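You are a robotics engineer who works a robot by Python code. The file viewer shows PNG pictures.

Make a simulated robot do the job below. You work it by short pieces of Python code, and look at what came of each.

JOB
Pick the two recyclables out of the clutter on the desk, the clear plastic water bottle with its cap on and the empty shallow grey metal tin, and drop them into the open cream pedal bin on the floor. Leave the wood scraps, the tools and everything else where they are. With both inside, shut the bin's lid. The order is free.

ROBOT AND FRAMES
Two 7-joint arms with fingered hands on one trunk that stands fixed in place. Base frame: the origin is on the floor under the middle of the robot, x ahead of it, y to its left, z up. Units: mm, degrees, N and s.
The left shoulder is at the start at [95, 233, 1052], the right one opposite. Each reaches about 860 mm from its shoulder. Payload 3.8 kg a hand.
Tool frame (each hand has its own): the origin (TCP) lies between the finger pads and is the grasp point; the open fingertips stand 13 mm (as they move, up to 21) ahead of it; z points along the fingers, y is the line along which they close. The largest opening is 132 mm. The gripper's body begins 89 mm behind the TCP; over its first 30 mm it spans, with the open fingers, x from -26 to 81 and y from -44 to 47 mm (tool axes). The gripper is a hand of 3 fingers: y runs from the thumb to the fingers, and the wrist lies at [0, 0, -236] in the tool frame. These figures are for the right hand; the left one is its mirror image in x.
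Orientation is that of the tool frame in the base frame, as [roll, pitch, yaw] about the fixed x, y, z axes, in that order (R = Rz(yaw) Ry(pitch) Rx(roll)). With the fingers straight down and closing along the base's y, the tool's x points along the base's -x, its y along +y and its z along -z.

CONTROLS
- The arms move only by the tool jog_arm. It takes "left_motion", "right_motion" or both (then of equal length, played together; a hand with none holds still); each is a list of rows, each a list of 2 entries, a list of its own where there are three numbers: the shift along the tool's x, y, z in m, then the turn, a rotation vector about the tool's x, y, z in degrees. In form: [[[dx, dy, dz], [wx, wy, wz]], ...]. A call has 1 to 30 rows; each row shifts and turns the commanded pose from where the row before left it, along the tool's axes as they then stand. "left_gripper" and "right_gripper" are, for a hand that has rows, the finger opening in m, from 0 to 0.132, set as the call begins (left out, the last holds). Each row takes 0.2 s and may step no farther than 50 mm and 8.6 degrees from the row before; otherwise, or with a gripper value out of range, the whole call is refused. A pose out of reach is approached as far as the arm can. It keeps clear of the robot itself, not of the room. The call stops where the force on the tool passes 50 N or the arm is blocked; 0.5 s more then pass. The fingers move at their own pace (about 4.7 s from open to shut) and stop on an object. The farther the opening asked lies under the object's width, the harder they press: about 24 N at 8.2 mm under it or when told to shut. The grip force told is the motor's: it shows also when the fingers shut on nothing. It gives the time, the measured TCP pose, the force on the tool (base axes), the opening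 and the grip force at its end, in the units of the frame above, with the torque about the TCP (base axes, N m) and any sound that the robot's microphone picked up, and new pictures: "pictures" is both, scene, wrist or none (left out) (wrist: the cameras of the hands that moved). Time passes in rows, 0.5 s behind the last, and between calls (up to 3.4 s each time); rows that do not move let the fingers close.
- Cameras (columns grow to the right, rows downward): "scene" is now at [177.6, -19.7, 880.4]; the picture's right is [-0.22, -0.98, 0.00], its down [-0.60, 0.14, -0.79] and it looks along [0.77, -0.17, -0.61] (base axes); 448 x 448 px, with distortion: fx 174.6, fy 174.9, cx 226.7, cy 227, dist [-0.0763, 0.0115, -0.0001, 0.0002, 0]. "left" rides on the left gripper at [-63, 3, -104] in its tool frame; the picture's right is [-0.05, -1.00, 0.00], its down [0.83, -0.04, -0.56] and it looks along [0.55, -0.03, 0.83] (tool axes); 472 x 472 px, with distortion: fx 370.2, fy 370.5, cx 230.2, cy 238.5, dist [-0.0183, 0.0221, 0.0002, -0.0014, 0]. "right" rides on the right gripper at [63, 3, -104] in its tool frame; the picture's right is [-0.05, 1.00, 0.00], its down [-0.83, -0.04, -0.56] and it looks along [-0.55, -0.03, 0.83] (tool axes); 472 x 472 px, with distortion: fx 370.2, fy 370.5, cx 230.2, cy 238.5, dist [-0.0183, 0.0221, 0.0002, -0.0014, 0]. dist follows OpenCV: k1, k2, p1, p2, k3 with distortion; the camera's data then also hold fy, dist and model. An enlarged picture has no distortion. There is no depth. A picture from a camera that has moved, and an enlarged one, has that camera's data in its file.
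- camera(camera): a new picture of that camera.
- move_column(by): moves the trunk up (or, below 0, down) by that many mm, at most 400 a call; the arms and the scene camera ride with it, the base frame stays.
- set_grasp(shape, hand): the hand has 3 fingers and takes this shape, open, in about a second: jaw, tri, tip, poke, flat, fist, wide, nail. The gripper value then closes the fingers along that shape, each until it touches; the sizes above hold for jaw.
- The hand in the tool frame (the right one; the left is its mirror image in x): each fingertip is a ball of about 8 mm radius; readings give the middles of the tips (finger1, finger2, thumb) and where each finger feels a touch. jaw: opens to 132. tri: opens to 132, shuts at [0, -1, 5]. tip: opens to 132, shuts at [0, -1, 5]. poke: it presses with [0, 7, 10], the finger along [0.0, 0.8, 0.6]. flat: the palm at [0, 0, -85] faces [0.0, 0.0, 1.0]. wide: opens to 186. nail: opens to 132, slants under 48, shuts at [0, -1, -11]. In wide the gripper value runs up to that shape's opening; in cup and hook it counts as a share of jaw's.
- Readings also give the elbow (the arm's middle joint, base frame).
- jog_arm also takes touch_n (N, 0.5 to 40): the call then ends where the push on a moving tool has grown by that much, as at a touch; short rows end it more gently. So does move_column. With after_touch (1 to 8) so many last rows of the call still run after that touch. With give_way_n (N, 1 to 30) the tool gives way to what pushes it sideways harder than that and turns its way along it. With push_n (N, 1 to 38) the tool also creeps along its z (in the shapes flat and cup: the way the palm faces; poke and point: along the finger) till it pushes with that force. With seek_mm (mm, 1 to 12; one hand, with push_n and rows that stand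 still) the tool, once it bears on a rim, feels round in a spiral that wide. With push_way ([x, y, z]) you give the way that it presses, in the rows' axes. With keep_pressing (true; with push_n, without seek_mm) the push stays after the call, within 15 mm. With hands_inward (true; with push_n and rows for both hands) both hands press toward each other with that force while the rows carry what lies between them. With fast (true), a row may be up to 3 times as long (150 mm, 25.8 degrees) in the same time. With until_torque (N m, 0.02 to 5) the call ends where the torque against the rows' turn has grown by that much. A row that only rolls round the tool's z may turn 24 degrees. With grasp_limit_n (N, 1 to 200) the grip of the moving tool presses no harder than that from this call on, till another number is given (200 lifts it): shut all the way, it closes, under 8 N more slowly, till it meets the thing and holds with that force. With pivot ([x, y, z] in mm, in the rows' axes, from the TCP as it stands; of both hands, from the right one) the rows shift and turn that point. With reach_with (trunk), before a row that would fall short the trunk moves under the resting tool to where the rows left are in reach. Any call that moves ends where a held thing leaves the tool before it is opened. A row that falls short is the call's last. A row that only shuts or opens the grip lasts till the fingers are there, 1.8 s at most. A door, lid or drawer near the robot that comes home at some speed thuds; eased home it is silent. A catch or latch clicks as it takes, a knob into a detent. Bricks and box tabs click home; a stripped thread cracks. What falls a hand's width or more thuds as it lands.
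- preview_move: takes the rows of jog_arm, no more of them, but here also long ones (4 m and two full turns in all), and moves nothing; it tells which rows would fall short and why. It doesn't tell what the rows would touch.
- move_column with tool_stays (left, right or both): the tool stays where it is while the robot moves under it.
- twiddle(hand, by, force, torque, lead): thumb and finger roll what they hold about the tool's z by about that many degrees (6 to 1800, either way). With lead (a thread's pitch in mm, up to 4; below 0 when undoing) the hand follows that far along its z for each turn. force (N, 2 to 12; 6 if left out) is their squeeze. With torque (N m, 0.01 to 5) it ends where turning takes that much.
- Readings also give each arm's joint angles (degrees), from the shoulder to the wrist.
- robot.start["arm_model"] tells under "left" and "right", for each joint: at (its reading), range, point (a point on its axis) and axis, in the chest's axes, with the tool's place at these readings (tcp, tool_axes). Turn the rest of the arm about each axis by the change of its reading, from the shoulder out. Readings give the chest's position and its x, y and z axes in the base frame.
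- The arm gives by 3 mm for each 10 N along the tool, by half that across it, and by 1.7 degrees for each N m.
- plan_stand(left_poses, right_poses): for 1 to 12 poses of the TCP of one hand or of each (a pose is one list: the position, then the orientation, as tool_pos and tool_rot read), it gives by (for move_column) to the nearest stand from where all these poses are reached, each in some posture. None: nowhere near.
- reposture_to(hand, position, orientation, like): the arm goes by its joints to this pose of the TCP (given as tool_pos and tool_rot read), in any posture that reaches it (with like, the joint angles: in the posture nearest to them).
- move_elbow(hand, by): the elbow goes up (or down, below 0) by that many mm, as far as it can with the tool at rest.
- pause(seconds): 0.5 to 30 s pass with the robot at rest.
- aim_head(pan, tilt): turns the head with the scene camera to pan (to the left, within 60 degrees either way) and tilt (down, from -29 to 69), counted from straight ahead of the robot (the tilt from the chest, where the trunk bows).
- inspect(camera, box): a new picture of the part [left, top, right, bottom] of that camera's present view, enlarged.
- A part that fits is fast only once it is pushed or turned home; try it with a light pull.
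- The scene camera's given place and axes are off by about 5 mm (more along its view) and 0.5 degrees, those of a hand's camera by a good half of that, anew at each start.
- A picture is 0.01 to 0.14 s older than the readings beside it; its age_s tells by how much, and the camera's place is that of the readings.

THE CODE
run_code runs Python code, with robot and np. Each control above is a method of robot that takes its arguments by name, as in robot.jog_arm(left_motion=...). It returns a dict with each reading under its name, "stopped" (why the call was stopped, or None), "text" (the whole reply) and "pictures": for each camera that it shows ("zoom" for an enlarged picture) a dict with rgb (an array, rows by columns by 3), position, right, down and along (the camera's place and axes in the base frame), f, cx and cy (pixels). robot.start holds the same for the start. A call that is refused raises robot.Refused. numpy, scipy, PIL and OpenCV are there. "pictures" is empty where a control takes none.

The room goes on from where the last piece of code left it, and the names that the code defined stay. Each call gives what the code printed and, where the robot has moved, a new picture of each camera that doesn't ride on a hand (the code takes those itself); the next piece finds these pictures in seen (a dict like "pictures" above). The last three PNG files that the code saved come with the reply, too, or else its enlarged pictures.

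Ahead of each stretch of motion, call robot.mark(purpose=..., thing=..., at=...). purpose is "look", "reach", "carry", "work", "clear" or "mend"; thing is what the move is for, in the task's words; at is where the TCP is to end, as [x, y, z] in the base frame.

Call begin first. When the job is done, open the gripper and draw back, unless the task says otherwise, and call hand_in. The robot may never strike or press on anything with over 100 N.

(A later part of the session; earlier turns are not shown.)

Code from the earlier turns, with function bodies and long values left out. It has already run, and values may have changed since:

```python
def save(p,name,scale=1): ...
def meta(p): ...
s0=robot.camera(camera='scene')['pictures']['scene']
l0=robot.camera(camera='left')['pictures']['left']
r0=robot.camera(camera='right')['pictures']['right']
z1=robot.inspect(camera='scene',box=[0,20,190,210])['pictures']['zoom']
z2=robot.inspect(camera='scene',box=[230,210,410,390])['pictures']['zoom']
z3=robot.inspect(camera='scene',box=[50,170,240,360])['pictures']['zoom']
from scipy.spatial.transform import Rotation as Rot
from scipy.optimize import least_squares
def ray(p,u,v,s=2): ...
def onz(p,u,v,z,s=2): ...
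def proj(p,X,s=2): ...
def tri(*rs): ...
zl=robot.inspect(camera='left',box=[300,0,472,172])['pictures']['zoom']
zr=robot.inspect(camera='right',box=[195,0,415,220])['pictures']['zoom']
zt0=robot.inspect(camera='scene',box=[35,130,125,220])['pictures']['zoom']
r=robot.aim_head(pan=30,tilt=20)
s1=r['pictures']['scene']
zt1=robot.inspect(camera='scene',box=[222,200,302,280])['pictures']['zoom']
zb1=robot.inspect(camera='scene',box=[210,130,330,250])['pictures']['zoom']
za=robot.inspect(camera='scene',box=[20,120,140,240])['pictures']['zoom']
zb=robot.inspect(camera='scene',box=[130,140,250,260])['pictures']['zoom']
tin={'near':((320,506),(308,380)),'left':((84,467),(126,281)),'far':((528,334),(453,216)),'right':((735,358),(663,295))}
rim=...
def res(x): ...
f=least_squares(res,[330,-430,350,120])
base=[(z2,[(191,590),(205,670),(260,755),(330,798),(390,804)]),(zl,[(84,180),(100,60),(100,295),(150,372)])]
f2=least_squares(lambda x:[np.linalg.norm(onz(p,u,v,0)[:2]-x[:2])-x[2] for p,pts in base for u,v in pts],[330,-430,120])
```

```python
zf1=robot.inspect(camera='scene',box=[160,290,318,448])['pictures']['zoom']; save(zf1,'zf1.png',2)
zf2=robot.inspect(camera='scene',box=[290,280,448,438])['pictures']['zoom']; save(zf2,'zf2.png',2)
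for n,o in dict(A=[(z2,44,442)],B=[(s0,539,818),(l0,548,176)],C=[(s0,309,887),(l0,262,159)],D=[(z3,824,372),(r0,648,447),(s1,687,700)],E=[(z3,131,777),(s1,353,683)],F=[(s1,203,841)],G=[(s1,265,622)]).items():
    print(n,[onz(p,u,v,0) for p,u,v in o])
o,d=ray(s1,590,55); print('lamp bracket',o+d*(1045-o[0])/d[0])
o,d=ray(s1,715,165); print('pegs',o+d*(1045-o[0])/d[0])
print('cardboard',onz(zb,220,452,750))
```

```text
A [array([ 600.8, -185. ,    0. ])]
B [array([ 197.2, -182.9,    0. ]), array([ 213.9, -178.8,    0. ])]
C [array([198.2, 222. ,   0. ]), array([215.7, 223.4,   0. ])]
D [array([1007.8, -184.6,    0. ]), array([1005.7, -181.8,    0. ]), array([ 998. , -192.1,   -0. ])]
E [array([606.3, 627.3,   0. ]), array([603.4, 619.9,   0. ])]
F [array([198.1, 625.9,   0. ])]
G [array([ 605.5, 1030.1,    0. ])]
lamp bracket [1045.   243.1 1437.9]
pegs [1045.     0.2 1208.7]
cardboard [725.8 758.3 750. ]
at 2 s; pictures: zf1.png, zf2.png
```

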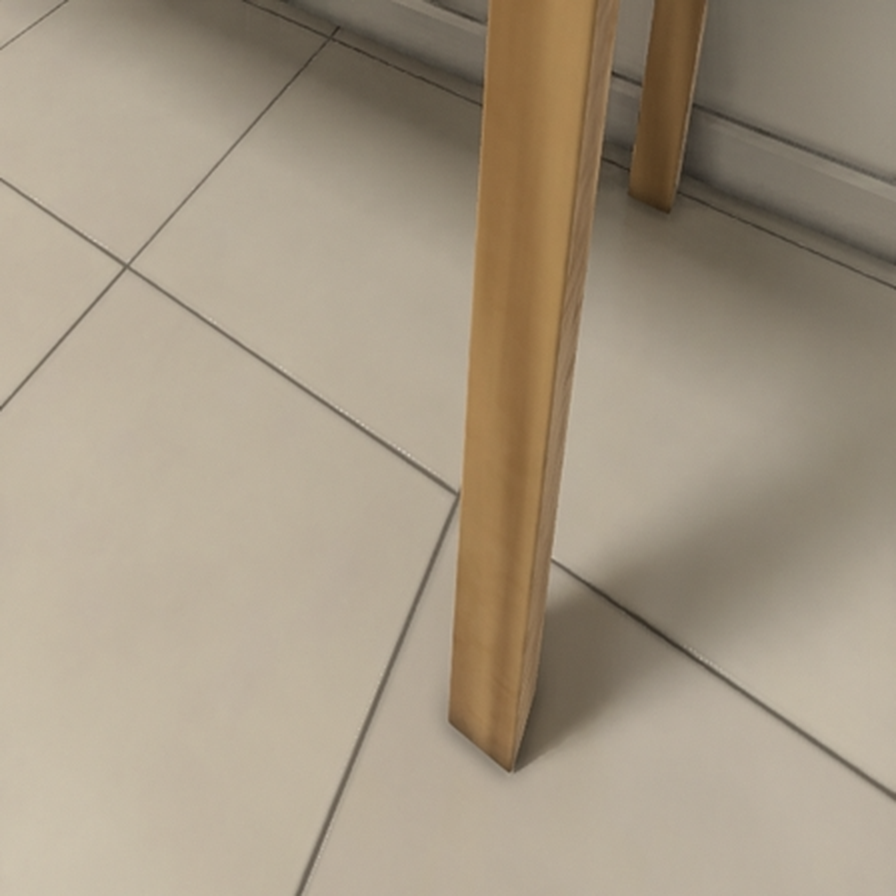

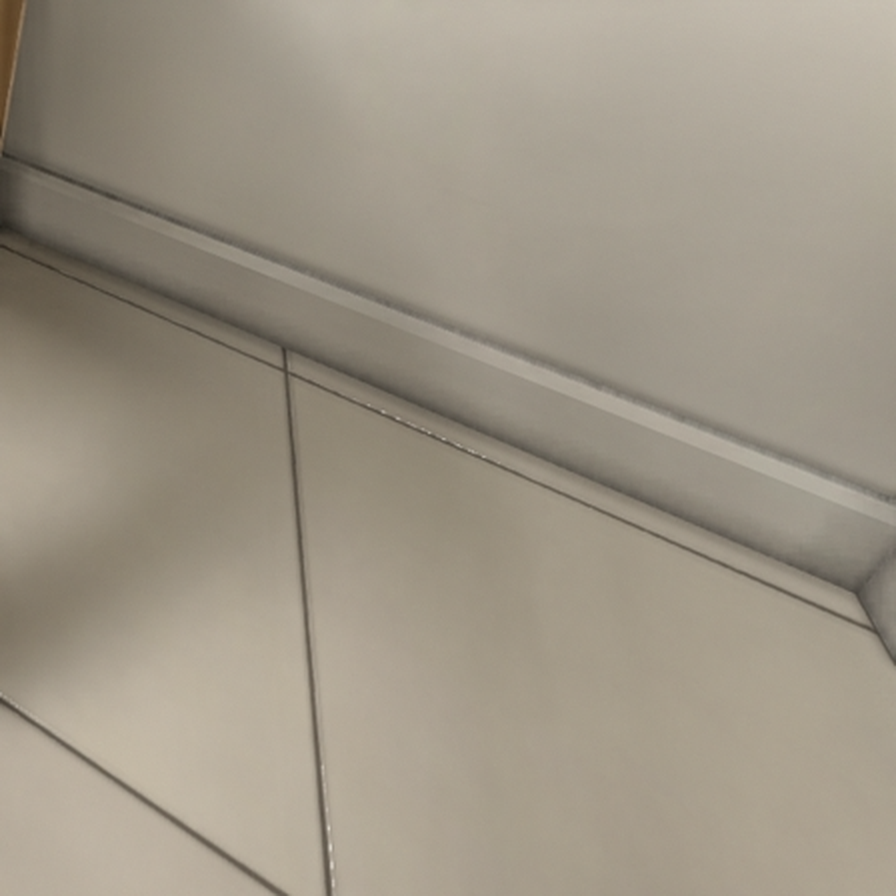

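```python
for p in (s0,s1,z1,z2,z3,zt0,zt1,zb1,zf1,zf2,za,zb): p['cam']=0
for p in (l0,zl): p['cam']=1
for p in (r0,zr): p['cam']=2
def corr(p,E):
    e=E[p['cam']]
    A=np.stack([p['right'],p['down'],p['along']],1)
    B=A@Rot.from_rotvec(np.radians(e[3:])).as_matrix()
    q=dict(p); q['position']=np.array(p['position'])+A@e[:3]; q['right'],q['down'],q['along']=B.T
    return q
grid={(1,0):[(z2,44,442)],(0,0):[(s0,539,818),(l0,548,176)],(0,1):[(s0,309,887),(l0,262,159)],(2,0):[(z3,824,372),(r0,648,447),(zf2,287,372)],(1,2):[(z3,131,777),(zf1,128,266)],(0,2):[(s1,203,841)],(1,3):[(s1,265,622)],(2,2):[(z3,277,458),(zf1,332,39)],(2,1):[(z3,568,412)],(1,1):[(zf1,458,493)]}
floor={'f1':[(z3,587,803),(zf1,449,721)],'f2':[(z3,634,792),(zf1,513,772),(r0,910,105)],'f3':[(z3,634,419),(zf1,671,212)],'wc':[(z2,205,148),(r0,421,470),(zf2,857,593)]}
free={'dc':[(zt0,853,672),(z3,375,140),(zt1,728,708)],'rc':[(z1,755,567),(zb1,768,547)],
 **{k:[(zt0,*a),(zt1,*b)] for k,(a,b) in tin.items()},
 'scrap':[(zt0,93,605),(zt1,60,384)],'cap':[(z1,424,128),(zb1,661,97)],'bc1':[(z1,541,527),(zb1,585,522)],'bc2':[(z1,590,525),(zb1,647,525)],
 'sw':[(zt0,145,250),(zt1,164,67)],'ax':[(z1,328,201),(zb1,434,138)],
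 'tab1':[(z2,392,155),(zr,741,372),(zl,797,18)],'tab2':[(z2,449,63),(zr,552,543)]}
def bundle():
    fk=list(floor);rk=list(free)
    x0=np.concatenate([np.zeros(18),[205,-182,403,0],[367,-400,347,119]]+[onz(*floor[k][0],0)[:2] for k in fk]+[tri(*[ray(*o) for o in free[k]])[0] for k in rk])
    def unpack(x):
        E=x[:18].reshape(3,6);P={}
        for i,k in enumerate(fk): P[k]=np.r_[x[26+2*i:28+2*i],0]
        o=26+2*len(fk)
        for i,k in enumerate(rk): P[k]=x[o+3*i:o+3*i+3]
        return E,x[18:22],x[22:26],P
    def res(x):
        E,g,b,P=unpack(x);R=[];cache={}
        def C(p):
            if id(p) not in cache: cache[id(p)]=corr(p,E)
            return cache[id(p)]
        R+=list((E/np.array([[4,4,7,.4,.4,.4],[2.5,2.5,4,.25,.25,.25],[2.5,2.5,4,.25,.25,.25]])).ravel())
        c,s=np.cos(np.radians(g[3])),np.sin(np.radians(g[3]))
        for (i,j),obs in grid.items():
            X=[g[0]+g[2]*(c*i-s*j),g[1]+g[2]*(s*i+c*j),0]
            for p,u,v in obs: R+=list((proj(C(p),X)[0]-[u,v])/1.2)
        for k,obs in {**floor,**free}.items():
            for p,u,v in obs: R+=list((proj(C(p),P[k])[0]-[u,v])/2.5)
        for p,pts in rim:
            for u,v in pts: R.append((np.linalg.norm(onz(C(p),u,v,b[2])[:2]-b[:2])-b[3])/1.5)
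        R.append((P['dc'][2]-P['rc'][2])/1.5)
        return np.array(R)
    f=least_squares(res,x0,loss='soft_l1')
    return unpack(f.x),f
(E,g,binp,P),f=bundle()
np.set_printoptions(precision=2,suppress=True)
print(E,g,binp,np.abs(f.fun).max(),np.sqrt(np.mean(f.fun**2)))
for k in P: print(k,P[k])
```

```text
[[-1.66  1.57  7.94  0.03 -0.   -0.21]
 [-0.58  2.02  0.56 -0.53  0.15  0.11]
 [-0.1   1.4   0.93 -0.02 -0.16 -0.04]] [ 201.78 -182.96  402.7    -0.21] [ 365.84 -393.92  347.61  120.17] 2.100136667642001 0.5001763705554688
f1 [481.87 167.65   0.  ]
f2 [481.91 120.17   0.  ]
f3 [974.88 118.24   0.  ]
wc [1034.09 -587.81    0.  ]
dc [452.46  91.47 746.99]
rc [1050.24   91.12  747.11]
near [472.7  171.19 777.79]
left [503.71 224.08 777.57]
far [582.19 182.23 777.17]
right [547.52 127.51 778.64]
scrap [507.97 241.8  749.83]
cap [635.38 124.84 958.96]
bc1 [607.63 126.25 830.48]
bc2 [619.05 108.64 829.46]
sw [647.22 288.82 785.99]
ax [914.1  283.11 977.68]
tab1 [ 428.91 -299.59  592.41]
tab2 [ 471.59 -358.28  614.36]
at 2 s; pictures: none, as the robot has not moved
```

```python
from scipy.spatial.transform import Slerp
from scipy.interpolate import CubicSpline, PchipInterpolator, BSpline
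np.set_printoptions(precision=1,suppress=True)
def ori(az,tilt,spin=0):
    a,t=np.radians([az,tilt])
    z=np.array([np.sin(t)*np.cos(a),np.sin(t)*np.sin(a),-np.cos(t)]);y=np.array([-np.sin(a),np.cos(a),0])
    return Rot.from_matrix(np.stack([np.cross(y,z),y,z],1))*Rot.from_rotvec([0,0,np.radians(spin)])
st=dict(r)
def pose(h): return np.array(st[h+'_tool_pos'],float),Rot.from_euler('xyz',st[h+'_tool_rot'],degrees=True)
def to_rows(poses):
    rows=[]
    for (p0,R0),(p1,R1) in zip(poses[:-1],poses[1:]):
        rows.append([list(map(float,R0.inv().apply(p1-p0)/1000)),list(map(float,(R0.inv()*R1).as_rotvec(degrees=True)))])
    return rows
def ease(n,a=0.25):
    t=(np.arange(n)+0.5)/n; v=np.minimum(1,np.minimum(t,1-t)/a+0.12); return np.r_[0,np.cumsum(v)/v.sum()]
def path(start,ctrl,R1,n,rspan=(0,1)):
    # smooth B-spline through start and last control point, eased along its length
    C=np.array([start[0]]+[np.array(c,float) for c in ctrl]);k=min(2,len(C)-1)
    kn=np.r_[np.zeros(k),np.linspace(0,1,len(C)-k+1),np.ones(k)]
    X=BSpline(kn,C,k)(np.linspace(0,1,600));L=np.r_[0,np.cumsum(np.linalg.norm(np.diff(X,axis=0),axis=1))]+np.linspace(0,1e-6,600)
    s=ease(n);sl=Slerp([0,1],Rot.concatenate([start[1],R1]))
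    return [(np.array([np.interp(u*L[-1],L,X[:,i]) for i in range(3)]),sl(float(np.clip((u-rspan[0])/(rspan[1]-rspan[0]),0,1)))) for u in s]
def lim(rows): return max(np.linalg.norm(r[0]) for r in rows)*1000,max(np.linalg.norm(r[1]) for r in rows)
def show(r,hands=('right',)):
    global st
    st.update({k:v for k,v in r.items()})
    for line in r['text'].split('\n'):
        if line.startswith('left') and 'left' not in hands: continue
        print(line)
Rb=ori(30,50)
pre=np.array([522,60,895.])
rowsR=to_rows(path(pose('right'),[[430,-100,970],pre],Rb,20))
rowsL=to_rows(path(pose('left'),[[420,200,1002],[370,440,1002]],pose('left')[1],20))
print(lim(rowsR),lim(rowsL))
print(robot.preview_move(left_motion=rowsL,right_motion=rowsR)['text'])
```

```text
(np.float64(35.35832750266427), np.float64(3.5720716796974363)) (np.float64(30.384271619029338), np.float64(0.0))
every row is in reach
left fingertips at the last pose, as now bent (base frame): [[383.0, 513.0, 997.0], [359.0, 513.0, 997.0], [371.0, 364.0, 998.0]]
right fingertips at the last pose, as now bent (base frame): [[481.0, 122.0, 883.0], [494.0, 130.0, 901.0], [562.0, -3.0, 893.0]]
at 2 s; pictures: scene
```

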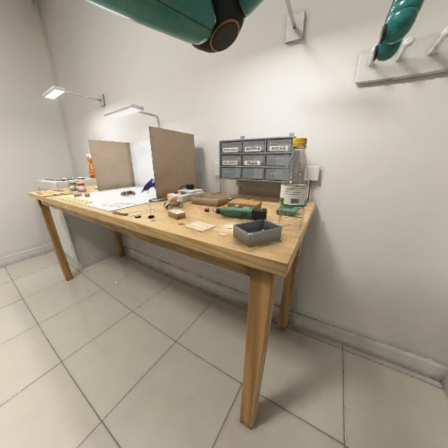

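```python
RL=Rot.from_euler('z',115,degrees=True)*pose('left')[1]
rowsL=to_rows(path(pose('left'),[[430,200,1010],[400,450,1020]],RL,20))
print(lim(rowsL))
print(robot.preview_move(left_motion=rowsL,right_motion=rowsR)['text'])
A=lambda *a: np.array(a,float)
chain=[pose('right'),(A(430,-100,970),ori(20,35)),(pre,Rb),(A(638,127,865),Rb),(A(630,120,900),Rb),(A(450,-200,850),ori(10,50)),(A(360,-395,760),ori(-15,50)),(A(360,-395,600),ori(-15,50)),(A(366,-395,500),ori(-15,45)),(A(366,-395,450),ori(-15,40)),(A(366,-395,400),ori(-15,35)),(A(366,-395,360),ori(-15,30)),(A(366,-395,330),ori(-15,30)),(A(350,-380,680),ori(-25,10)),(A(420,-100,860),ori(-29,0)),(A(526,176,850),ori(-29,0)),(A(526,176,770),ori(-29,0))]
print(robot.preview_move(right_motion=to_rows(chain))['text'])
```

```text
(np.float64(31.041756453002254), np.float64(7.116336633663381))
every row is in reach
left fingertips at the last pose, as now bent (base frame): [[328.0, 429.0, 1015.0], [338.0, 407.0, 1015.0], [468.0, 481.0, 1016.0]]
right fingertips at the last pose, as now bent (base frame): [[481.0, 122.0, 883.0], [494.0, 130.0, 901.0], [562.0, -3.0, 893.0]]
right hand would fall short: row 2, 3, 4, 5, 6, 7, 8, 9, 10, 11, 12, 13, 14, 15, 16 (row 2: the arm would meet the other arm; short by 163.0 mm and 15.0 degrees; another posture of the arm reaches the last pose; with reach_with the robot looks for a place from which the rows are in reach)
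right fingertips at the last pose, as now bent (base frame): [[551.0, 247.0, 765.0], [572.0, 235.0, 765.0], [489.0, 110.0, 766.0]]
at 2 s; pictures: scene
```

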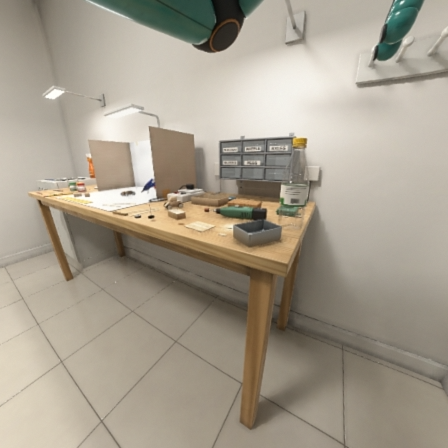

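```python
robot.mark(purpose='reach',thing='clear plastic water bottle',at=[522,60,895])
r=robot.jog_arm(left_motion=rowsL,right_motion=rowsR,right_gripper=0.105,pictures='both')
show(r,('left','right'))
s2=r['pictures']['scene'];l2=r['pictures']['left'];r2=r['pictures']['right']
s2['cam']=0;l2['cam']=1;r2['cam']=2
save(s2,'s2.png',2);save(l2,'l2.png',2);save(r2,'r2.png',2)
```

```text
t: 7.3
left_tool_pos: [400.1, 448.9, 1018.8]
left_tool_rot: [179.9, -0.3, -64.8]
left_force: [-0.1, 0.3, 0.6]
left_torque: [0.0, -0.02, 0.0]
left_grip_width: 131.9
left_gripper_force: 0.2
left_shape: jaw
left_fingertips: [[-12.0, 74.1, 5.3], [12.8, 74.3, 4.6], [-0.3, -75.2, 4.2]]
left_joint angles: [120.6, 112.7, -66.1, 104.5, -67.8, 109.6, 49.9]
left_elbow: [135.1, 541.9, 1145.5]
right_tool_pos: [522.0, 59.1, 896.2]
right_tool_rot: [180.0, 49.9, -149.9]
right_force: [0.4, 0.4, 0.1]
right_torque: [0.02, 0.02, 0.0]
right_grip_width: 105.5
right_gripper_force: 0.1
right_shape: jaw
right_fingertips: [[12.2, 60.9, 4.9], [-12.3, 61.0, 5.5], [0.4, -62.4, 4.7]]
right_joint angles: [103.5, 43.5, -63.4, 125.1, -141.0, 83.2, 161.9]
right_elbow: [403.1, -325.5, 1002.6]
left joints allow a turn about the tool's z of: [220.0, -120.0]
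right joints allow a turn about the tool's z of: [50.0, -360.0]
trunk travel left (down, up): [-344.0, 137.0]
chest position: [48.0, 0.7, 1044.7]
chest axes: [[0.8702, 0.0, -0.4926], [0.0, 1.0, -0.0001], [0.4926, 0.0001, 0.8702]]
head pan, tilt: [30.1, 19.9]
at 7 s; pictures: scene, s2.png, l2.png, r2.png
```

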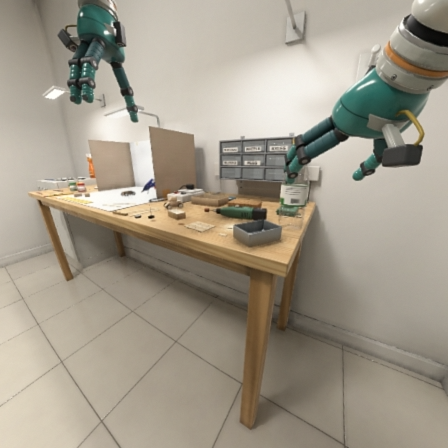

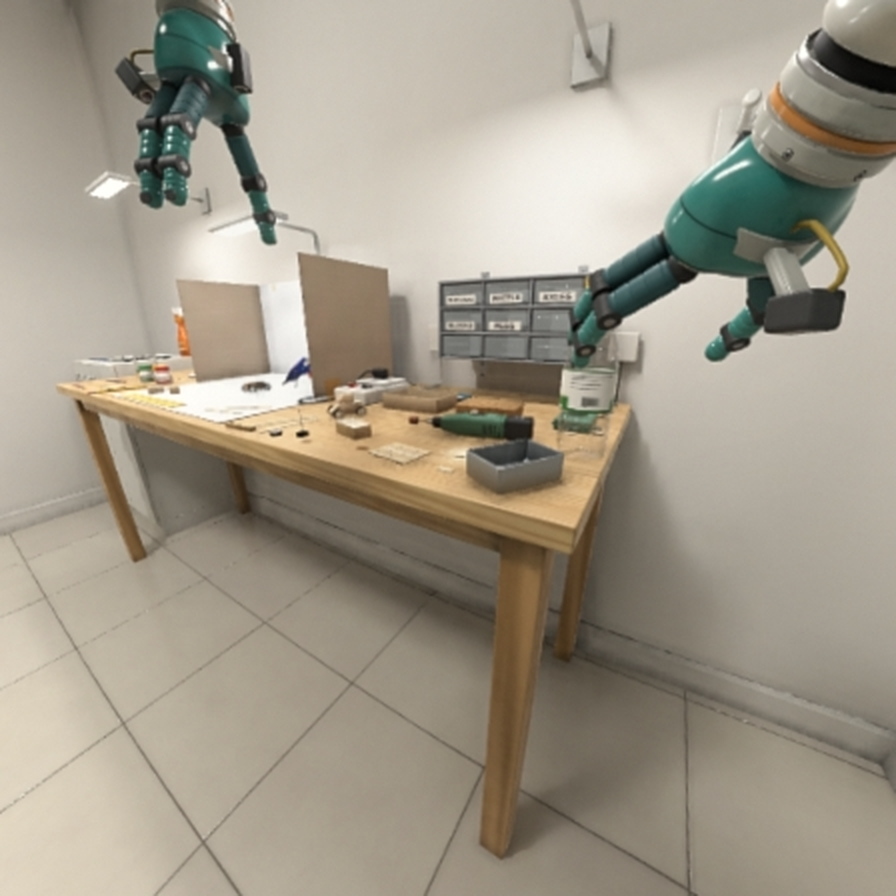

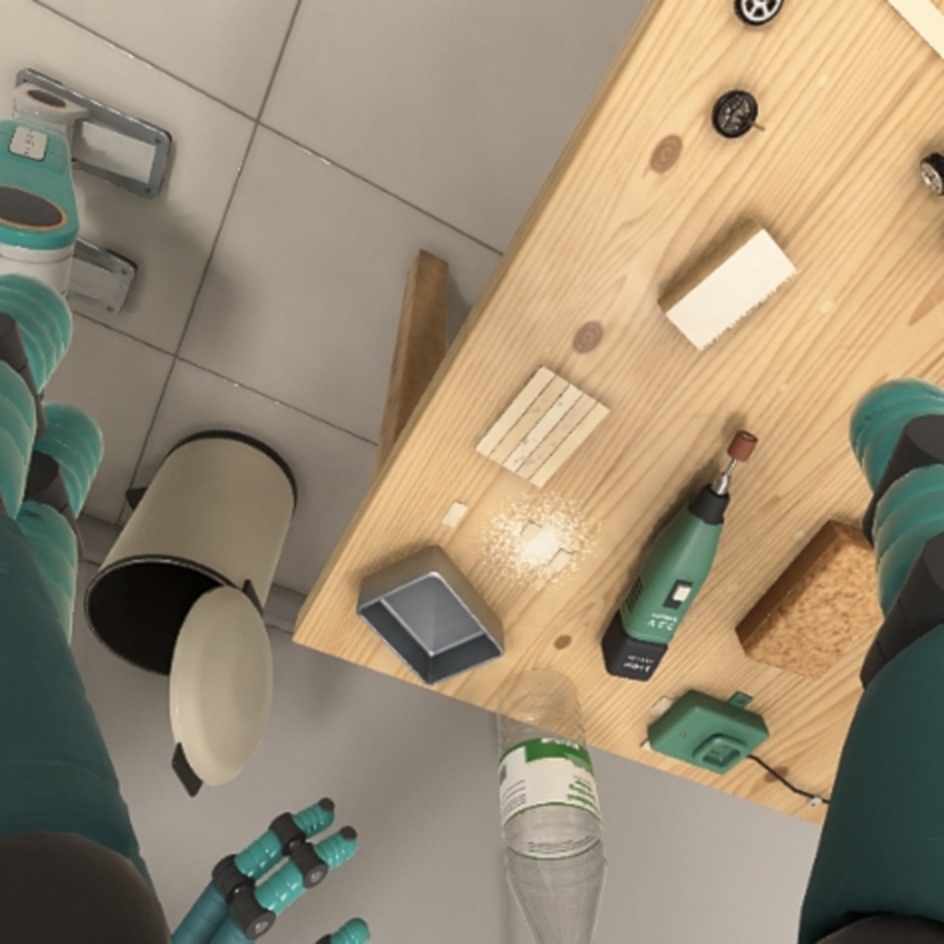

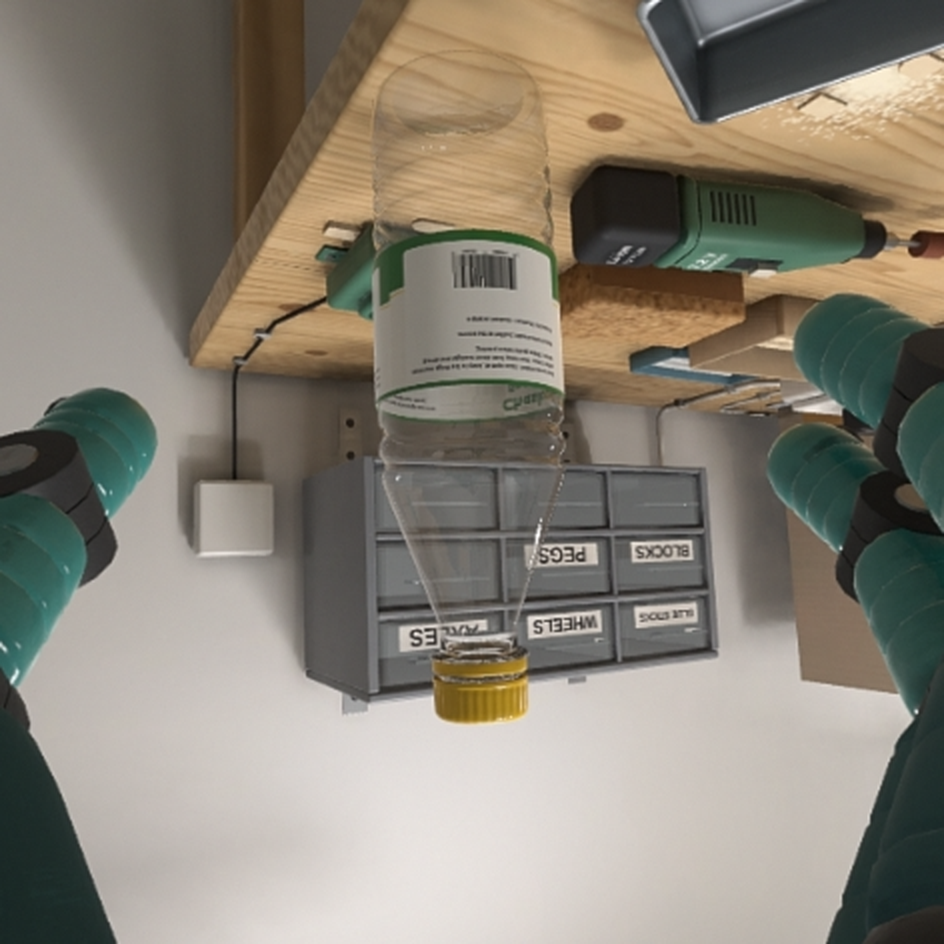

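```python
zl2=robot.inspect(camera='left',box=[140,240,320,420])['pictures']['zoom'];zl2['cam']=1; save(zl2,'zl2.png',2)
zl3=robot.inspect(camera='left',box=[10,205,210,405])['pictures']['zoom'];zl3['cam']=1; save(zl3,'zl3.png',2)
grid[(0,1)].append((l2,258,122)); grid[(0,0)].append((l2,176,356))
free['dc'].append((l2,294,639)); free['near'].append((l2,359,609)); free['left'].append((l2,436,571)); free['far']+= [(l2,503,653),(r2,703,124)]; free['right']+=[(l2,428,684),(r2,639,10)]
free['cap'].append((r2,481,698)); free['bc1'].append((r2,517,290)); free['bc2'].append((r2,454,287)); free['rc'].append((r2,190,364)); free['sw'].append((l2,680,595)); free['ax'].append((r2,487,620))
free['ax'].pop()
(E,g,binp,P),f=bundle()
np.set_printoptions(precision=2,suppress=True)
print(E,g,binp,np.abs(f.fun).max(),np.sqrt(np.mean(f.fun**2)))
for k in P: print(k,P[k])
c=lambda p:corr(p,E)
print('label mid',tri(ray(c(r2),468,330),ray(c(l2),550,800),ray(c(zb1),611,490)))
o,d1=ray(c(r2),374,330);o,d2=ray(c(r2),561,330)
X=P['cap']
for d in (d1,d2): print('radius',abs(d[0]*(X[1]-o[1])-d[1]*(X[0]-o[0]))/np.linalg.norm(d[:2]))
for nm,(u,v) in dict(labbot=(373,268),labtop=(378,403),shoulder=(385,480),captop=(436,715)).items():
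    o,d=ray(c(r2),u,v); t=(X[:2]-o[:2])@d[:2]/(d[:2]@d[:2]); print(nm,o+t*d)
chain=[pose('right'),(A(638,127,855),Rb),(A(630,120,900),Rb),(A(450,-200,850),ori(10,50)),(A(360,-395,760),ori(-15,50)),(A(360,-395,600),ori(-15,50)),(A(366,-395,500),ori(-15,45)),(A(366,-395,450),ori(-15,40)),(A(366,-395,400),ori(-15,35)),(A(366,-395,360),ori(-15,30)),(A(366,-395,330),ori(-15,30)),(A(350,-380,680),ori(-25,10)),(A(420,-100,860),ori(-29,0)),(A(526,176,850),ori(-29,0)),(A(526,176,770),ori(-29,0))]
print(robot.preview_move(right_motion=to_rows(chain))['text'])
```

```text
[[-1.37  0.98  7.41  0.14 -0.11 -0.25]
 [-0.95  1.44 -1.6  -0.46  0.13  0.2 ]
 [-1.64  1.41  2.55 -0.15 -0.02 -0.08]] [ 204.1  -183.15  403.37   -0.08] [ 367.82 -394.37  347.78  120.35] 1.8340532482488123 0.5227936848492047
f1 [483.48 168.66   0.  ]
f2 [483.73 120.97   0.  ]
f3 [978.02 120.27   0.  ]
wc [1038.23 -586.79    0.  ]
dc [452.8   91.87 748.08]
rc [1048.64   92.58  748.61]
near [473.21 171.94 778.88]
left [503.24 224.39 779.04]
far [576.64 180.66 780.1 ]
right [546.71 127.8  780.26]
scrap [507.43 242.06 751.35]
cap [639.09 126.23 961.54]
bc1 [607.41 126.89 832.16]
bc2 [614.95 108.56 831.49]
sw [642.6  286.85 788.58]
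ax [911.09 283.42 979.57]
tab1 [ 430.74 -300.36  592.1 ]
tab2 [ 473.16 -359.08  614.67]
label mid (array([640.81, 126.02, 837.55]), [2.3, 1.8, 0.7])
radius 32.38398200743587
radius 32.594164687490775
labbot [651.15  96.41 813.6 ]
labtop [651.02  96.89 861.59]
shoulder [650.58  98.51 888.09]
captop [645.79 112.39 966.55]
right hand would fall short: row 3, 4, 5, 6, 7, 8, 9, 10, 11, 12, 13, 14 (row 3: joint 4 at its end (1 is at the shoulder); short by 100.0 mm and 5.0 degrees; another posture of the arm reaches the last pose; with reach_with the robot looks for a place from which the rows are in reach)
right fingertips at the last pose, as now bent (base frame): [[545.0, 236.0, 764.0], [566.0, 225.0, 764.0], [496.0, 123.0, 764.0]]
at 7 s; pictures: scene, zl2.png, zl3.png
```

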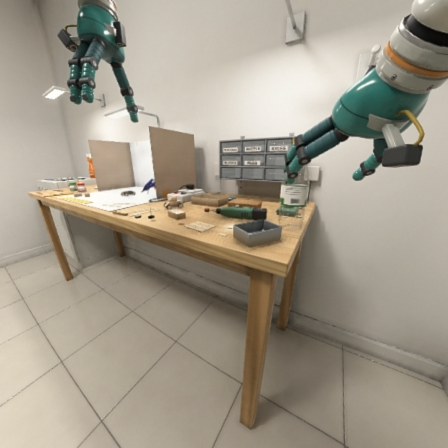

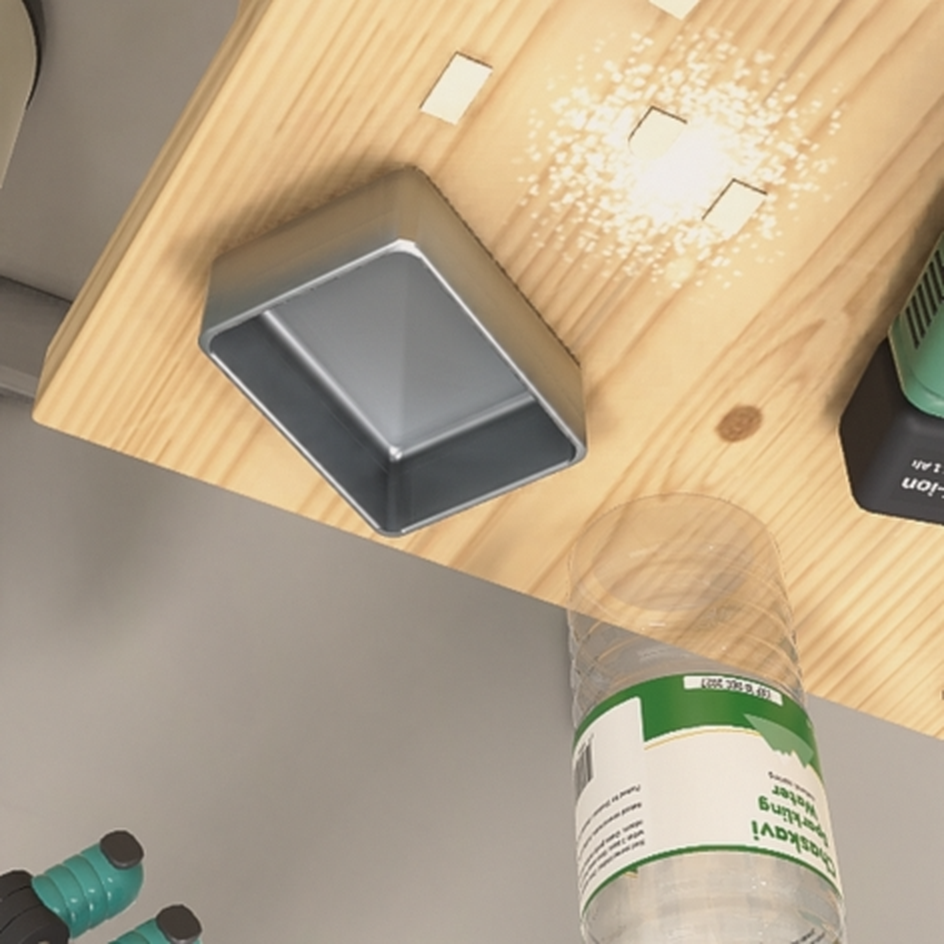

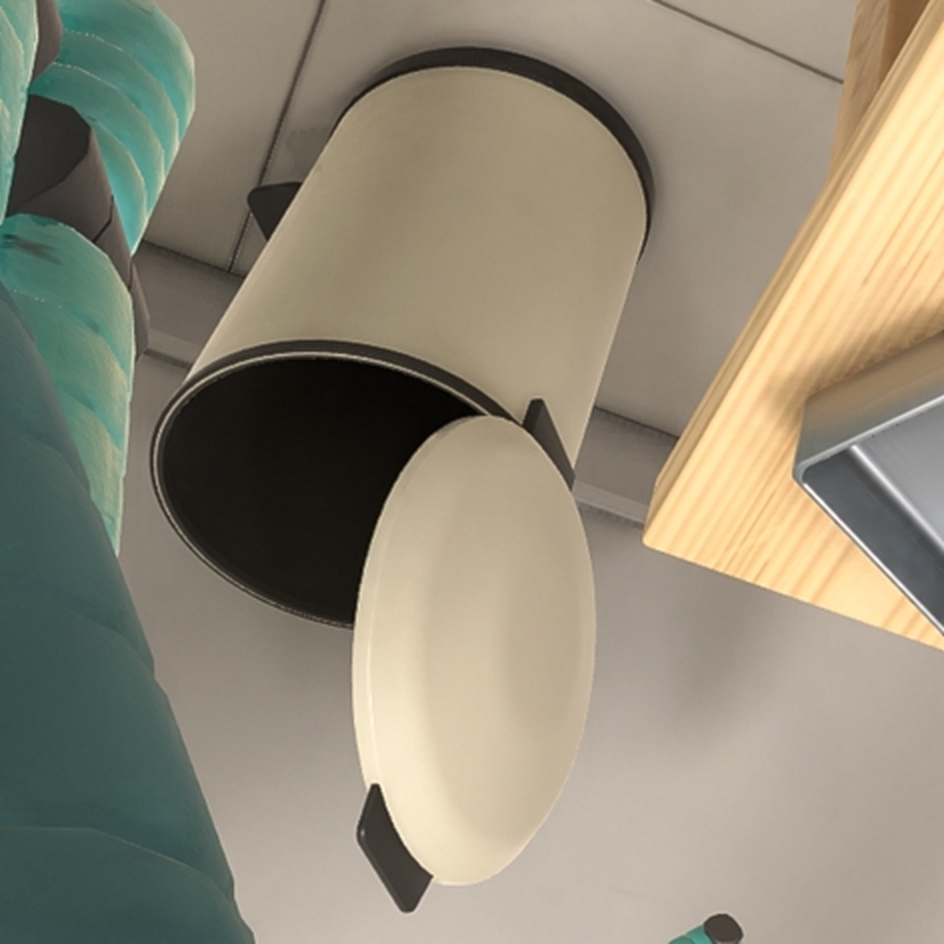

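```python
np.set_printoptions(precision=1,suppress=True)
def path2(start,ctrl,n,a=0.25,w=4.0):
    # ctrl: list of (pos,Rot); quadratic B-spline in position and rotation vector
    R0=start[1]
    C=np.array([np.r_[p,(R*R0.inv()).as_rotvec(degrees=True)] for p,R in [start]+ctrl]);k=min(2,len(C)-1)
    kn=np.r_[np.zeros(k),np.linspace(0,1,len(C)-k+1),np.ones(k)]
    X=BSpline(kn,C,k)(np.linspace(0,1,800));L=np.r_[0,np.cumsum(np.linalg.norm(np.diff(X,axis=0)*[1,1,1,w,w,w],axis=1))]+np.linspace(0,1e-6,800)
    out=[]
    for u in ease(n,a):
        x=np.array([np.interp(u*L[-1],L,X[:,i]) for i in range(6)])
        out.append((x[:3],Rot.from_rotvec(x[3:],degrees=True)*R0))
    return out
BC=A(368,-394.5,0); dvec=A(-0.803,-0.597,0); avec=A(-0.597,0.803,0)
def d_lid(X):
    v=X-A(459,-327,475); n=v@dvec; rr=np.linalg.norm(v-n*dvec)
    return np.hypot(max(abs(n)-14,0),max(rr-130,0))
def d_bin(X): return np.hypot(max(abs(np.linalg.norm(X[:2]-BC[:2])-119)-7,0),max(X[2]-350,0))
def d_desk(X): return np.linalg.norm([max(452-X[0],0),max(91-X[1],0),max(X[2]-749,0)])
def d_wall(X): return X[1]+598
def hand_spheres(op):
    S=[((x,op/2+8,5),9) for x in(-12,12)]+[((0,-op/2-9,5),9)]+[((x,op/2+15,-25),12) for x in(-12,12)]+[((0,-op/2-15,-25),12)]
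    S+=[((0,0,z),47) for z in(-120,-160,-200,-236)]+[((66,y,-108),18) for y in(-18,22)]
    return S
def clear(poses,S):
    out={}
    for nm,fn in dict(lid=d_lid,bin=d_bin,desk=d_desk,wall=d_wall).items():
        out[nm]=[int(min(fn(p+R.apply(c))-rad for c,rad in S)) for p,R in poses]
    out['sh']=[int(np.linalg.norm(p+R.apply([0,0,-236])-A(88,-238,1040))) for p,R in poses]
    for k in out: print(k,out[k])
G=A(642,127.7,848)
appr=path2(pose('right'),[(A(590,97.7,855),Rb),(G,Rb)],9)
bot=[(Rb.inv().apply(A(639,126,z)-G),rad) for z,rad in[(765,36),(800,33),(850,33),(885,33),(960,20)]]
Rd=ori(-42,30); D=A(380,-408,352)
carry=path2((G,Rb),[(A(642,127,900),Rb),(A(570,-30,885),ori(10,42)),(A(430,-105,700),ori(-15,32)),(A(305,-215,600),ori(-35,30)),(A(378,-408,540),Rd),(D,Rd)],30,a=0.2)
print(lim(to_rows(appr)),lim(to_rows(carry)))
clear(carry,hand_spheres(65)+bot)
Rt=ori(-30.8,0)
back=path2((D,Rd),[(A(365,-398,500),Rd),(A(310,-225,590),ori(-35,22)),(A(400,-70,780),ori(-31,10)),(A(470,70,860),Rt),(A(525,176,845),Rt)],27,a=0.2)
print(lim(to_rows(back)));clear(back,hand_spheres(95))
chain=[pose('right')]+carry[::2]+back[3::3]+[(A(525,176,770),Rt)]
print(robot.preview_move(right_motion=to_rows(chain))['text'])
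```

```text
(np.float64(20.27909587671941), np.float64(0.02808561929829553)) (np.float64(40.35969810485789), np.float64(4.713962021992232))
lid [418, 423, 429, 431, 418, 391, 358, 323, 288, 254, 222, 192, 164, 137, 113, 91, 75, 65, 51, 39, 31, 17, 20, 28, 34, 37, 38, 39, 39, 39, 39]
bin [584, 589, 594, 594, 582, 562, 535, 506, 474, 442, 409, 377, 345, 315, 285, 257, 230, 205, 179, 151, 127, 110, 97, 82, 66, 57, 57, 60, 58, 54, 46]
desk [-20, -11, 2, 16, 24, 34, 52, 69, 85, 99, 111, 111, 114, 126, 144, 166, 190, 218, 248, 280, 313, 335, 355, 373, 386, 395, 399, 401, 402, 402, 402]
wall [588, 587, 585, 577, 563, 546, 527, 512, 501, 493, 478, 467, 456, 444, 430, 414, 397, 377, 353, 322, 288, 252, 218, 189, 169, 157, 151, 148, 146, 146, 146]
sh [485, 484, 479, 469, 452, 432, 409, 387, 366, 348, 334, 323, 314, 306, 299, 292, 286, 281, 279, 283, 292, 306, 327, 358, 395, 432, 465, 491, 511, 525, 532]
(np.float64(38.401969995982945), np.float64(2.0962257908396924))
lid [24, 25, 25, 25, 25, 23, 19, 12, 4, 7, 40, 73, 100, 117, 139, 166, 193, 222, 253, 285, 316, 347, 377, 405, 426, 442, 453, 459]
bin [40, 41, 46, 58, 77, 102, 129, 153, 174, 196, 219, 244, 272, 301, 332, 363, 394, 426, 456, 487, 516, 543, 567, 589, 606, 618, 626, 630]
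desk [402, 402, 401, 399, 395, 388, 377, 362, 342, 314, 286, 258, 231, 204, 178, 152, 126, 103, 84, 68, 66, 74, 82, 85, 85, 84, 82, 82]
wall [137, 137, 139, 142, 148, 159, 177, 200, 229, 260, 290, 318, 344, 368, 391, 413, 436, 461, 487, 514, 544, 575, 608, 641, 667, 687, 701, 708]
sh [532, 525, 510, 488, 460, 425, 389, 357, 331, 310, 293, 280, 273, 273, 279, 291, 309, 333, 360, 391, 425, 460, 497, 532, 560, 581, 595, 603]
right hand would fall short: row 8, 9, 10, 11, 12, 13, 14, 15, 16, 17, 18, 19, 20, 21, 22, 23, 24, 25, 26 (row 8: joint 6, 7 at its end (1 is at the shoulder); short by 73.0 mm and 8.0 degrees; another posture of the arm reaches the last pose; with reach_with the robot looks for a place from which the rows are in reach)
right fingertips at the last pose, as now bent (base frame): [[546.0, 236.0, 764.0], [566.0, 224.0, 764.0], [493.0, 124.0, 764.0]]
at 7 s; pictures: scene
```

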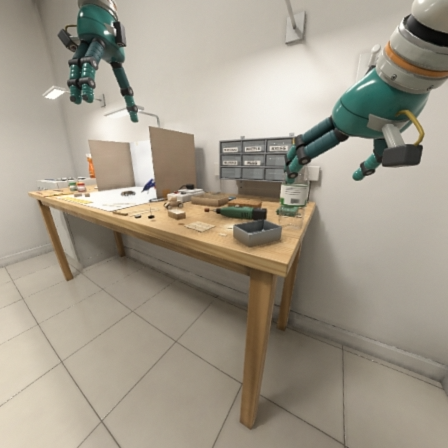

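```python
AM=robot.start['arm_model']['right']
at=np.array(AM['at']);rng=np.array(AM['range']);PT=np.array(AM['point']);AX=np.array(AM['axis']);AX/=np.linalg.norm(AX,axis=1)[:,None]
def rodr(a,t):
    K=np.array([[0,-a[2],a[1]],[a[2],0,-a[0]],[-a[1],a[0],0]]);return np.eye(3)+np.sin(t)*K+(1-np.cos(t))*K@K
print(np.array(AM['tool_axes']))
def fk(q,chest=None):
    cp,cA=chest if chest else (np.array(st['chest position']),np.array(st['chest axes']).T)
    R=np.eye(3);t=np.zeros(3);pts=[];axs=[]
    for i in range(7):
        pts.append(R@PT[i]+t);axs.append(R@AX[i])
        Q=rodr(AX[i],np.radians(q[i]-at[i]))
        t=R@(PT[i]-Q@PT[i])+t;R=R@Q
    p=R@np.array(AM['tcp'])+t;T=R@np.array(AM['tool_axes'])
    return cA@p+cp,cA@T,np.array(pts)@cA.T+cp,np.array(axs)@cA.T
q=np.array(st['right_joint angles'])
p,T,pts,axs=fk(q);print(p,Rot.from_matrix(T).as_euler('xyz',degrees=True),pts)
def ik(p,R,q0,elb=None,wq=0.02):
    Rm=R.as_matrix()
    def res(q):
        pp,T,pts,_=fk(q)
        return np.r_[pp-p,4*Rot.from_matrix(T@Rm.T).as_rotvec(degrees=True),wq*(q-q0)]
    f=least_squares(res,np.clip(q0,rng[:,0]+.01,rng[:,1]-.01),bounds=(rng[:,0],rng[:,1]),max_nfev=60)
    return f.x,np.linalg.norm(f.fun[:6])
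def follow(poses,q,pr=True):
    for p,R in poses:
        q,e=ik(p,R,q)
        if pr: print(p,q,round(e,1),fk(q)[2][3])
    return q
qq=follow(appr[::3]+carry[::2],q)
rs=np.random.RandomState(0)
def sols(p,R,n=25):
    S=[]
    for i in range(n):
        q,e=ik(p,R,rs.uniform(rng[:,0],rng[:,1]),wq=0.002)
        if e<1:S.append(q)
    for q in sorted(S,key=lambda q:(q[5]>0,q[2])): print(q,fk(q)[2][3])
print('drop');sols(D,Rd)
print('tin');sols(A(525,176,770),Rt)
```

```text
[[-0.9 -0.  -0.5]
 [-0.   1.   0. ]
 [ 0.5  0.  -0.9]]
[521.9  59.5 896.3] [-179.9   -9.2 -150. ] [[  65.4 -173.2 1034.9]
 [  94.5 -234.8 1046. ]
 [ 183.7 -269.7 1032.3]
 [ 402.7 -324.1 1003.2]
 [ 410.3 -225.6 1016.5]
 [ 365.3  -30.9 1048.7]
 [ 401.8   -9.8 1013.2]]
[522.   59.1 896.2] [  28.1   -6.1  -22.8  115.6 -164.     8.    65.8] 0.0 [  80.2 -182.   714. ]
[555.8  78.3 877.4] [  34.1   -6.4  -21.3  105.7 -163.3    3.    66.3] 0.0 [ 112.2 -175.1  717.2]
[605.3 106.6 856.5] [  43.7   -7.1  -19.2   90.4 -162.3   -4.1   67.5] 0.0 [ 161.9 -161.6  729.4]
[642.  127.7 848. ] [  51.6   -7.7  -17.5   78.5 -161.6   -9.2   68.6] 0.0 [ 200.2 -148.9  745.7]
[642.  127.7 848. ] [  51.6   -7.7  -17.5   78.5 -161.6   -9.2   68.6] 0.0 [ 200.2 -148.9  745.7]
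[639.8 122.6 870. ] [  50.7   -9.5  -15.5   83.4 -162.5   -4.2   67.2] 0.0 [ 193.3 -141.5  745.4]
[623.7  87.1 891.9] [  44.2  -15.   -11.4   95.5 -164.     5.1   60.7] 0.0 [ 155.  -122.9  740.4]
[594.8  26.5 888.5] [  33.3  -22.3   -8.4  108.2 -164.    11.4   50.8] 0.0 [ 95.8 -98.2 742.3]
[556.3 -25.2 858.7] [  20.9  -23.   -10.5  115.1 -164.     7.9   48. ] 9.7 [  38.7 -103.1  741.8]
[514.1 -59.3 810.7] [  9.3 -23.  -17.3 116.7 -89.8  -7.2 -29.3] 0.2 [ -14.5 -105.9  751.8]
[471.1 -83.9 755.7] [   6.2   -9.9  -27.1  113.5 -107.5  -29.3   -4.3] 0.0 [ -36.8 -172.   735.5]
[ 426.2 -113.4  704.6] [   1.7   -6.   -30.6  108.7 -114.8  -42.6    6.8] 0.0 [ -61.1 -193.1  740.9]
[ 379.3 -149.8  659.8] [  -2.3   -4.   -31.3  103.4 -118.7  -53.5   15.7] 0.0 [ -82.  -204.7  749.1]
[ 338.2 -198.3  620.8] [  -5.    -2.3  -29.1   98.4 -119.5  -61.5   23.8] 0.0 [ -95.4 -215.4  755.3]
[ 329.5 -265.9  586.2] [  -3.7    0.6  -22.5   93.9 -115.9  -63.5   29.9] 0.0 [ -88.6 -234.7  750.3]
[ 351.2 -337.2  558.2] [   1.3    4.9  -15.1   88.2 -110.7  -61.5   34.4] 0.0 [ -61.4 -262.2  737.6]
[ 369.9 -385.1  497.7] [  11.1    8.4  -12.1   68.5 -109.9  -64.5   46.4] 0.0 [  -5.5 -279.8  720.5]
[ 377.6 -403.6  425.1] [  29.3    7.6  -13.6   27.6 -111.9  -74.3   68.8] 0.0 [ 100.  -261.   709.9]
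[ 379.6 -407.6  375.2] [  37.1    7.3  -24.4   10.7 -101.   -73.7   77.5] 30.0 [ 141.5 -246.2  714.8]
[ 380. -408.  352.] [ 37.4   8.3 -35.9  10.7 -89.2 -72.   77.5] 46.2 [ 140.7 -247.2  714.7]
drop
tin
[ 102.6  -19.2  -69.7   45.1    5.8 -109.3   17.4] [297.5 -12.3 927.3]
[  99.1  -20.5  -63.7   45.    -3.4 -109.4   13.6] [289.5 -11.9 915.3]
[  96.2  -21.9  -58.6   44.9  -11.2 -109.    10.4] [281.7 -10.8 906. ]
[  94.1  -23.   -54.8   44.8  -16.9 -108.4    8.2] [275.4  -9.5 900. ]
[  94.1  -23.   -54.8   44.8  -16.9 -108.4    8.2] [275.4  -9.5 900. ]
[  94.1  -23.   -54.8   44.8  -16.9 -108.4    8.2] [275.4  -9.5 900. ]
[  94.1  -23.   -54.8   44.8  -16.9 -108.4    8.2] [275.4  -9.5 900. ]
[ 136.   -23.  -125.3   44.9  -95.7   87.3 -140.7] [ 283.9   30.1 1042.1]
[ 131.   -20.4 -116.2   45.1 -107.8   92.5 -141.8] [ 296.7   19.3 1028.3]
[  94.4  -22.8  -55.4   44.8  164.   108.5 -171.5] [276.4  -9.8 900.7]
[  94.4  -22.8  -55.4   44.8  164.   108.5 -171.5] [276.4  -9.8 900.7]
[  94.4  -22.8  -55.4   44.8  164.   108.5 -171.5] [276.4  -9.8 900.7]
[  94.1  -23.   -54.8   44.8  163.1  108.4 -171.8] [275.3  -9.6 899.7]
at 7 s; pictures: none, as the robot has not moved
```

```python
AM=dict(AM); AM['tool_axes']=np.array(robot.start['arm_model']['right']['tool_axes']).T
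q=np.array(st['right_joint angles'])
p,T,pts,axs=fk(q);print(p,Rot.from_matrix(T).as_euler('xyz',degrees=True))
qq=follow(appr[::3]+carry[::2],q)
print('drop');sols(D,Rd)
print('tin');sols(A(525,176,770),Rt)
```

```text
[521.9  59.5 896.3] [-179.9   49.9 -149.9]
[522.   59.1 896.2] [ 103.4   43.6  -63.4  125.2 -141.    83.   161.8] 0.0 [ 402.4 -325.  1003. ]
[555.8  78.3 877.4] [ 102.9   40.5  -65.2  116.4 -143.2   77.7  158.8] 0.0 [ 405.1 -309.3  993.2]
[605.3 106.6 856.5] [ 103.4   35.1  -66.9  102.3 -144.    70.   154. ] 0.0 [ 409.3 -279.6  985.2]
[642.  127.7 848. ] [ 104.8   30.4  -67.5   90.7 -143.    64.4  149.7] 0.0 [ 411.9 -252.5  984.5]
[642.  127.7 848. ] [ 104.8   30.4  -67.5   90.7 -143.    64.4  149.7] 0.0 [ 411.9 -252.5  984.5]
[639.8 122.6 870. ] [ 106.5   31.6  -66.3   92.4 -140.7   66.9  149.6] 0.0 [ 413.9 -256.1  996.9]
[623.7  87.1 891.9] [ 107.4   36.2  -64.3   99.9 -138.1   74.6  153.7] 0.0 [ 413.3 -279.6 1010.5]
[594.8  26.5 888.5] [ 105.4   42.9  -63.   110.8 -136.4   84.2  161.8] 0.0 [ 405.7 -317.7 1012.4]
[556.3 -25.2 858.7] [ 101.    47.   -63.   120.5 -136.9   93.   172. ] 0.0 [ 394.7 -345.8  997.4]
[514.1 -59.3 810.7] [  83.9   41.3  -52.6  127.  -147.4  107.7  172. ] 0.0 [ 365.5 -346.5  906.7]
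[471.1 -83.9 755.7] [  69.6   36.1  -49.4  130.7 -159.5  115.   172. ] 1.1 [ 318.  -344.7  834.7]
[ 426.2 -113.4  704.6] [  57.3   36.3  -46.2  133.5 -164.   115.   172. ] 17.5 [ 263.6 -365.9  795.8]
[ 379.3 -149.8  659.8] [  45.7   37.9  -40.6  136.  -164.   114.7  172. ] 40.2 [ 207.  -391.   775.4]
[ 338.2 -198.3  620.8] [  31.5   42.3  -32.7  138.1 -164.   107.8  172. ] 55.8 [ 134.3 -429.8  775.4]
[ 329.5 -265.9  586.2] [  19.5   47.5  -24.2  134.7 -164.    95.9  172. ] 52.0 [  76.6 -464.   797.1]
[ 351.2 -337.2  558.2] [  14.5   51.6  -19.2  126.2 -164.    84.   172. ] 36.7 [  57.9 -484.2  818.4]
[ 369.9 -385.1  497.7] [  15.8   52.4  -21.6  110.8 -164.    70.2  172. ] 33.5 [  64.7 -485.7  819.7]
[ 377.6 -403.6  425.1] [  21.1   49.7  -28.2   93.2 -164.    57.5  172. ] 38.2 [  86.4 -470.3  803.5]
[ 379.6 -407.6  375.2] [  25.8   46.2  -33.2   79.7 -164.    49.   172. ] 41.6 [ 106.3 -451.2  787.5]
[ 380. -408.  352.] [  28.3   44.   -35.7   72.6 -164.    44.7  172. ] 42.8 [ 117.  -439.2  779.2]
drop
[  79.    39.1 -143.8   74.2   11.8  -44.3   91.2] [ 324.5 -361.1  852.3]
[  62.5   50.8 -108.6   74.9    6.4  -47.8   62.3] [ 258.5 -428.3  836.8]
[ 56.1  52.  -97.   75.    4.7 -48.4  53.9] [ 233.7 -439.9  828.2]
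[ 42.1  50.9 -72.1  74.9   0.8 -49.   36.1] [ 177.8 -449.5  805.4]
[ 29.1  43.5 -45.9  74.4  -4.1 -48.6  15.8] [ 117.2 -434.1  775.3]
[ 27.1  41.5 -41.2  74.3  -5.1 -48.3  11.8] [ 106.5 -427.9  769.3]
[ 27.   41.4 -40.9  74.3  -5.2 -48.3  11.6] [ 105.9 -427.5  769. ]
[ 19.6  27.3 -16.   73.8 -10.7 -45.9 -11.8] [  58.2 -374.3  737.4]
[ 19.4  26.6 -14.9  73.8 -10.9 -45.7 -12.8] [  56.6 -371.3  736.1]
[ 18.3  11.7   6.5  73.8 -14.9 -42.  -35.6] [  40.4 -302.8  716.1]
[  70.5  -14.4  124.1   74.6    5.5  -29.8 -161.5] [ 245.5 -130.   775.1]
[ 26.6  -8.3  40.   74.3 164.   35.5 108. ] [  69.9 -201.4  711. ]
[ 26.6  -8.3  40.   74.3 164.   35.5 108. ] [  69.9 -201.3  711. ]
[ 26.6  -8.3  40.   74.3 164.   35.5 108. ] [  69.9 -201.3  711. ]
[ 26.6  -8.3  40.   74.3 164.   35.5 108. ] [  69.9 -201.3  711. ]
[ 26.7  -8.3  40.   74.3 164.   35.5 108. ] [  69.9 -201.3  711. ]
tin
[122.4   3.9 -82.6  45.2  94.  -83.4   7.9] [ 382.8  -85.2 1038.5]
[120.1   3.4 -77.4  45.2  88.4 -85.9   8. ] [ 382.7  -86.1 1028.3]
[113.2   0.7 -60.3  45.   70.  -94.    6.4] [376.9 -83.6 995.8]
[112.7   0.3 -58.9  45.   68.4 -94.6   6.2] [376.  -83.  993.2]
[111.7  -0.3 -56.2  44.9  65.5 -95.8   5.7] [374.3 -81.7 988.5]
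[ 105.3   -6.5  -36.    44.6   42.3 -103.6   -0.1] [356.6 -66.4 957.9]
[ 100.5  -21.4    2.4   44.2   -2.8 -109.3  -16.6] [311.9 -21.7 936. ]
[ 100.6  -23.     6.6   44.3   -7.4 -109.2  -18.4] [307.3 -16.8 936.6]
[ 146.6   -7.5 -147.    44.6   -8.4   61.8  167.4] [ 332.1  -21.8 1121.3]
[ 144.2   -4.5 -138.2   44.8  -20.2   62.8  172. ] [ 343.1  -33.9 1117.7]
[ 144.2   -4.5 -138.2   44.8  -20.2   62.8  172. ] [ 343.1  -33.9 1117.7]
[ 144.2   -4.5 -138.2   44.8  -20.2   62.8  172. ] [ 343.1  -33.9 1117.7]
[ 122.2    3.9  -82.2   45.3  -86.4   83.6 -172. ] [ 383.   -85.5 1037.7]
[ 122.2    3.9  -82.2   45.3  -86.5   83.6 -172. ] [ 383.   -85.5 1037.6]
[ 122.1    3.9  -82.    45.3  -86.6   83.7 -172. ] [ 383.   -85.5 1037.3]
[ 119.5    3.3  -75.9   45.3  -93.2   86.6 -172. ] [ 382.6  -86.4 1025.4]
at 7 s; pictures: none, as the robot has not moved
```

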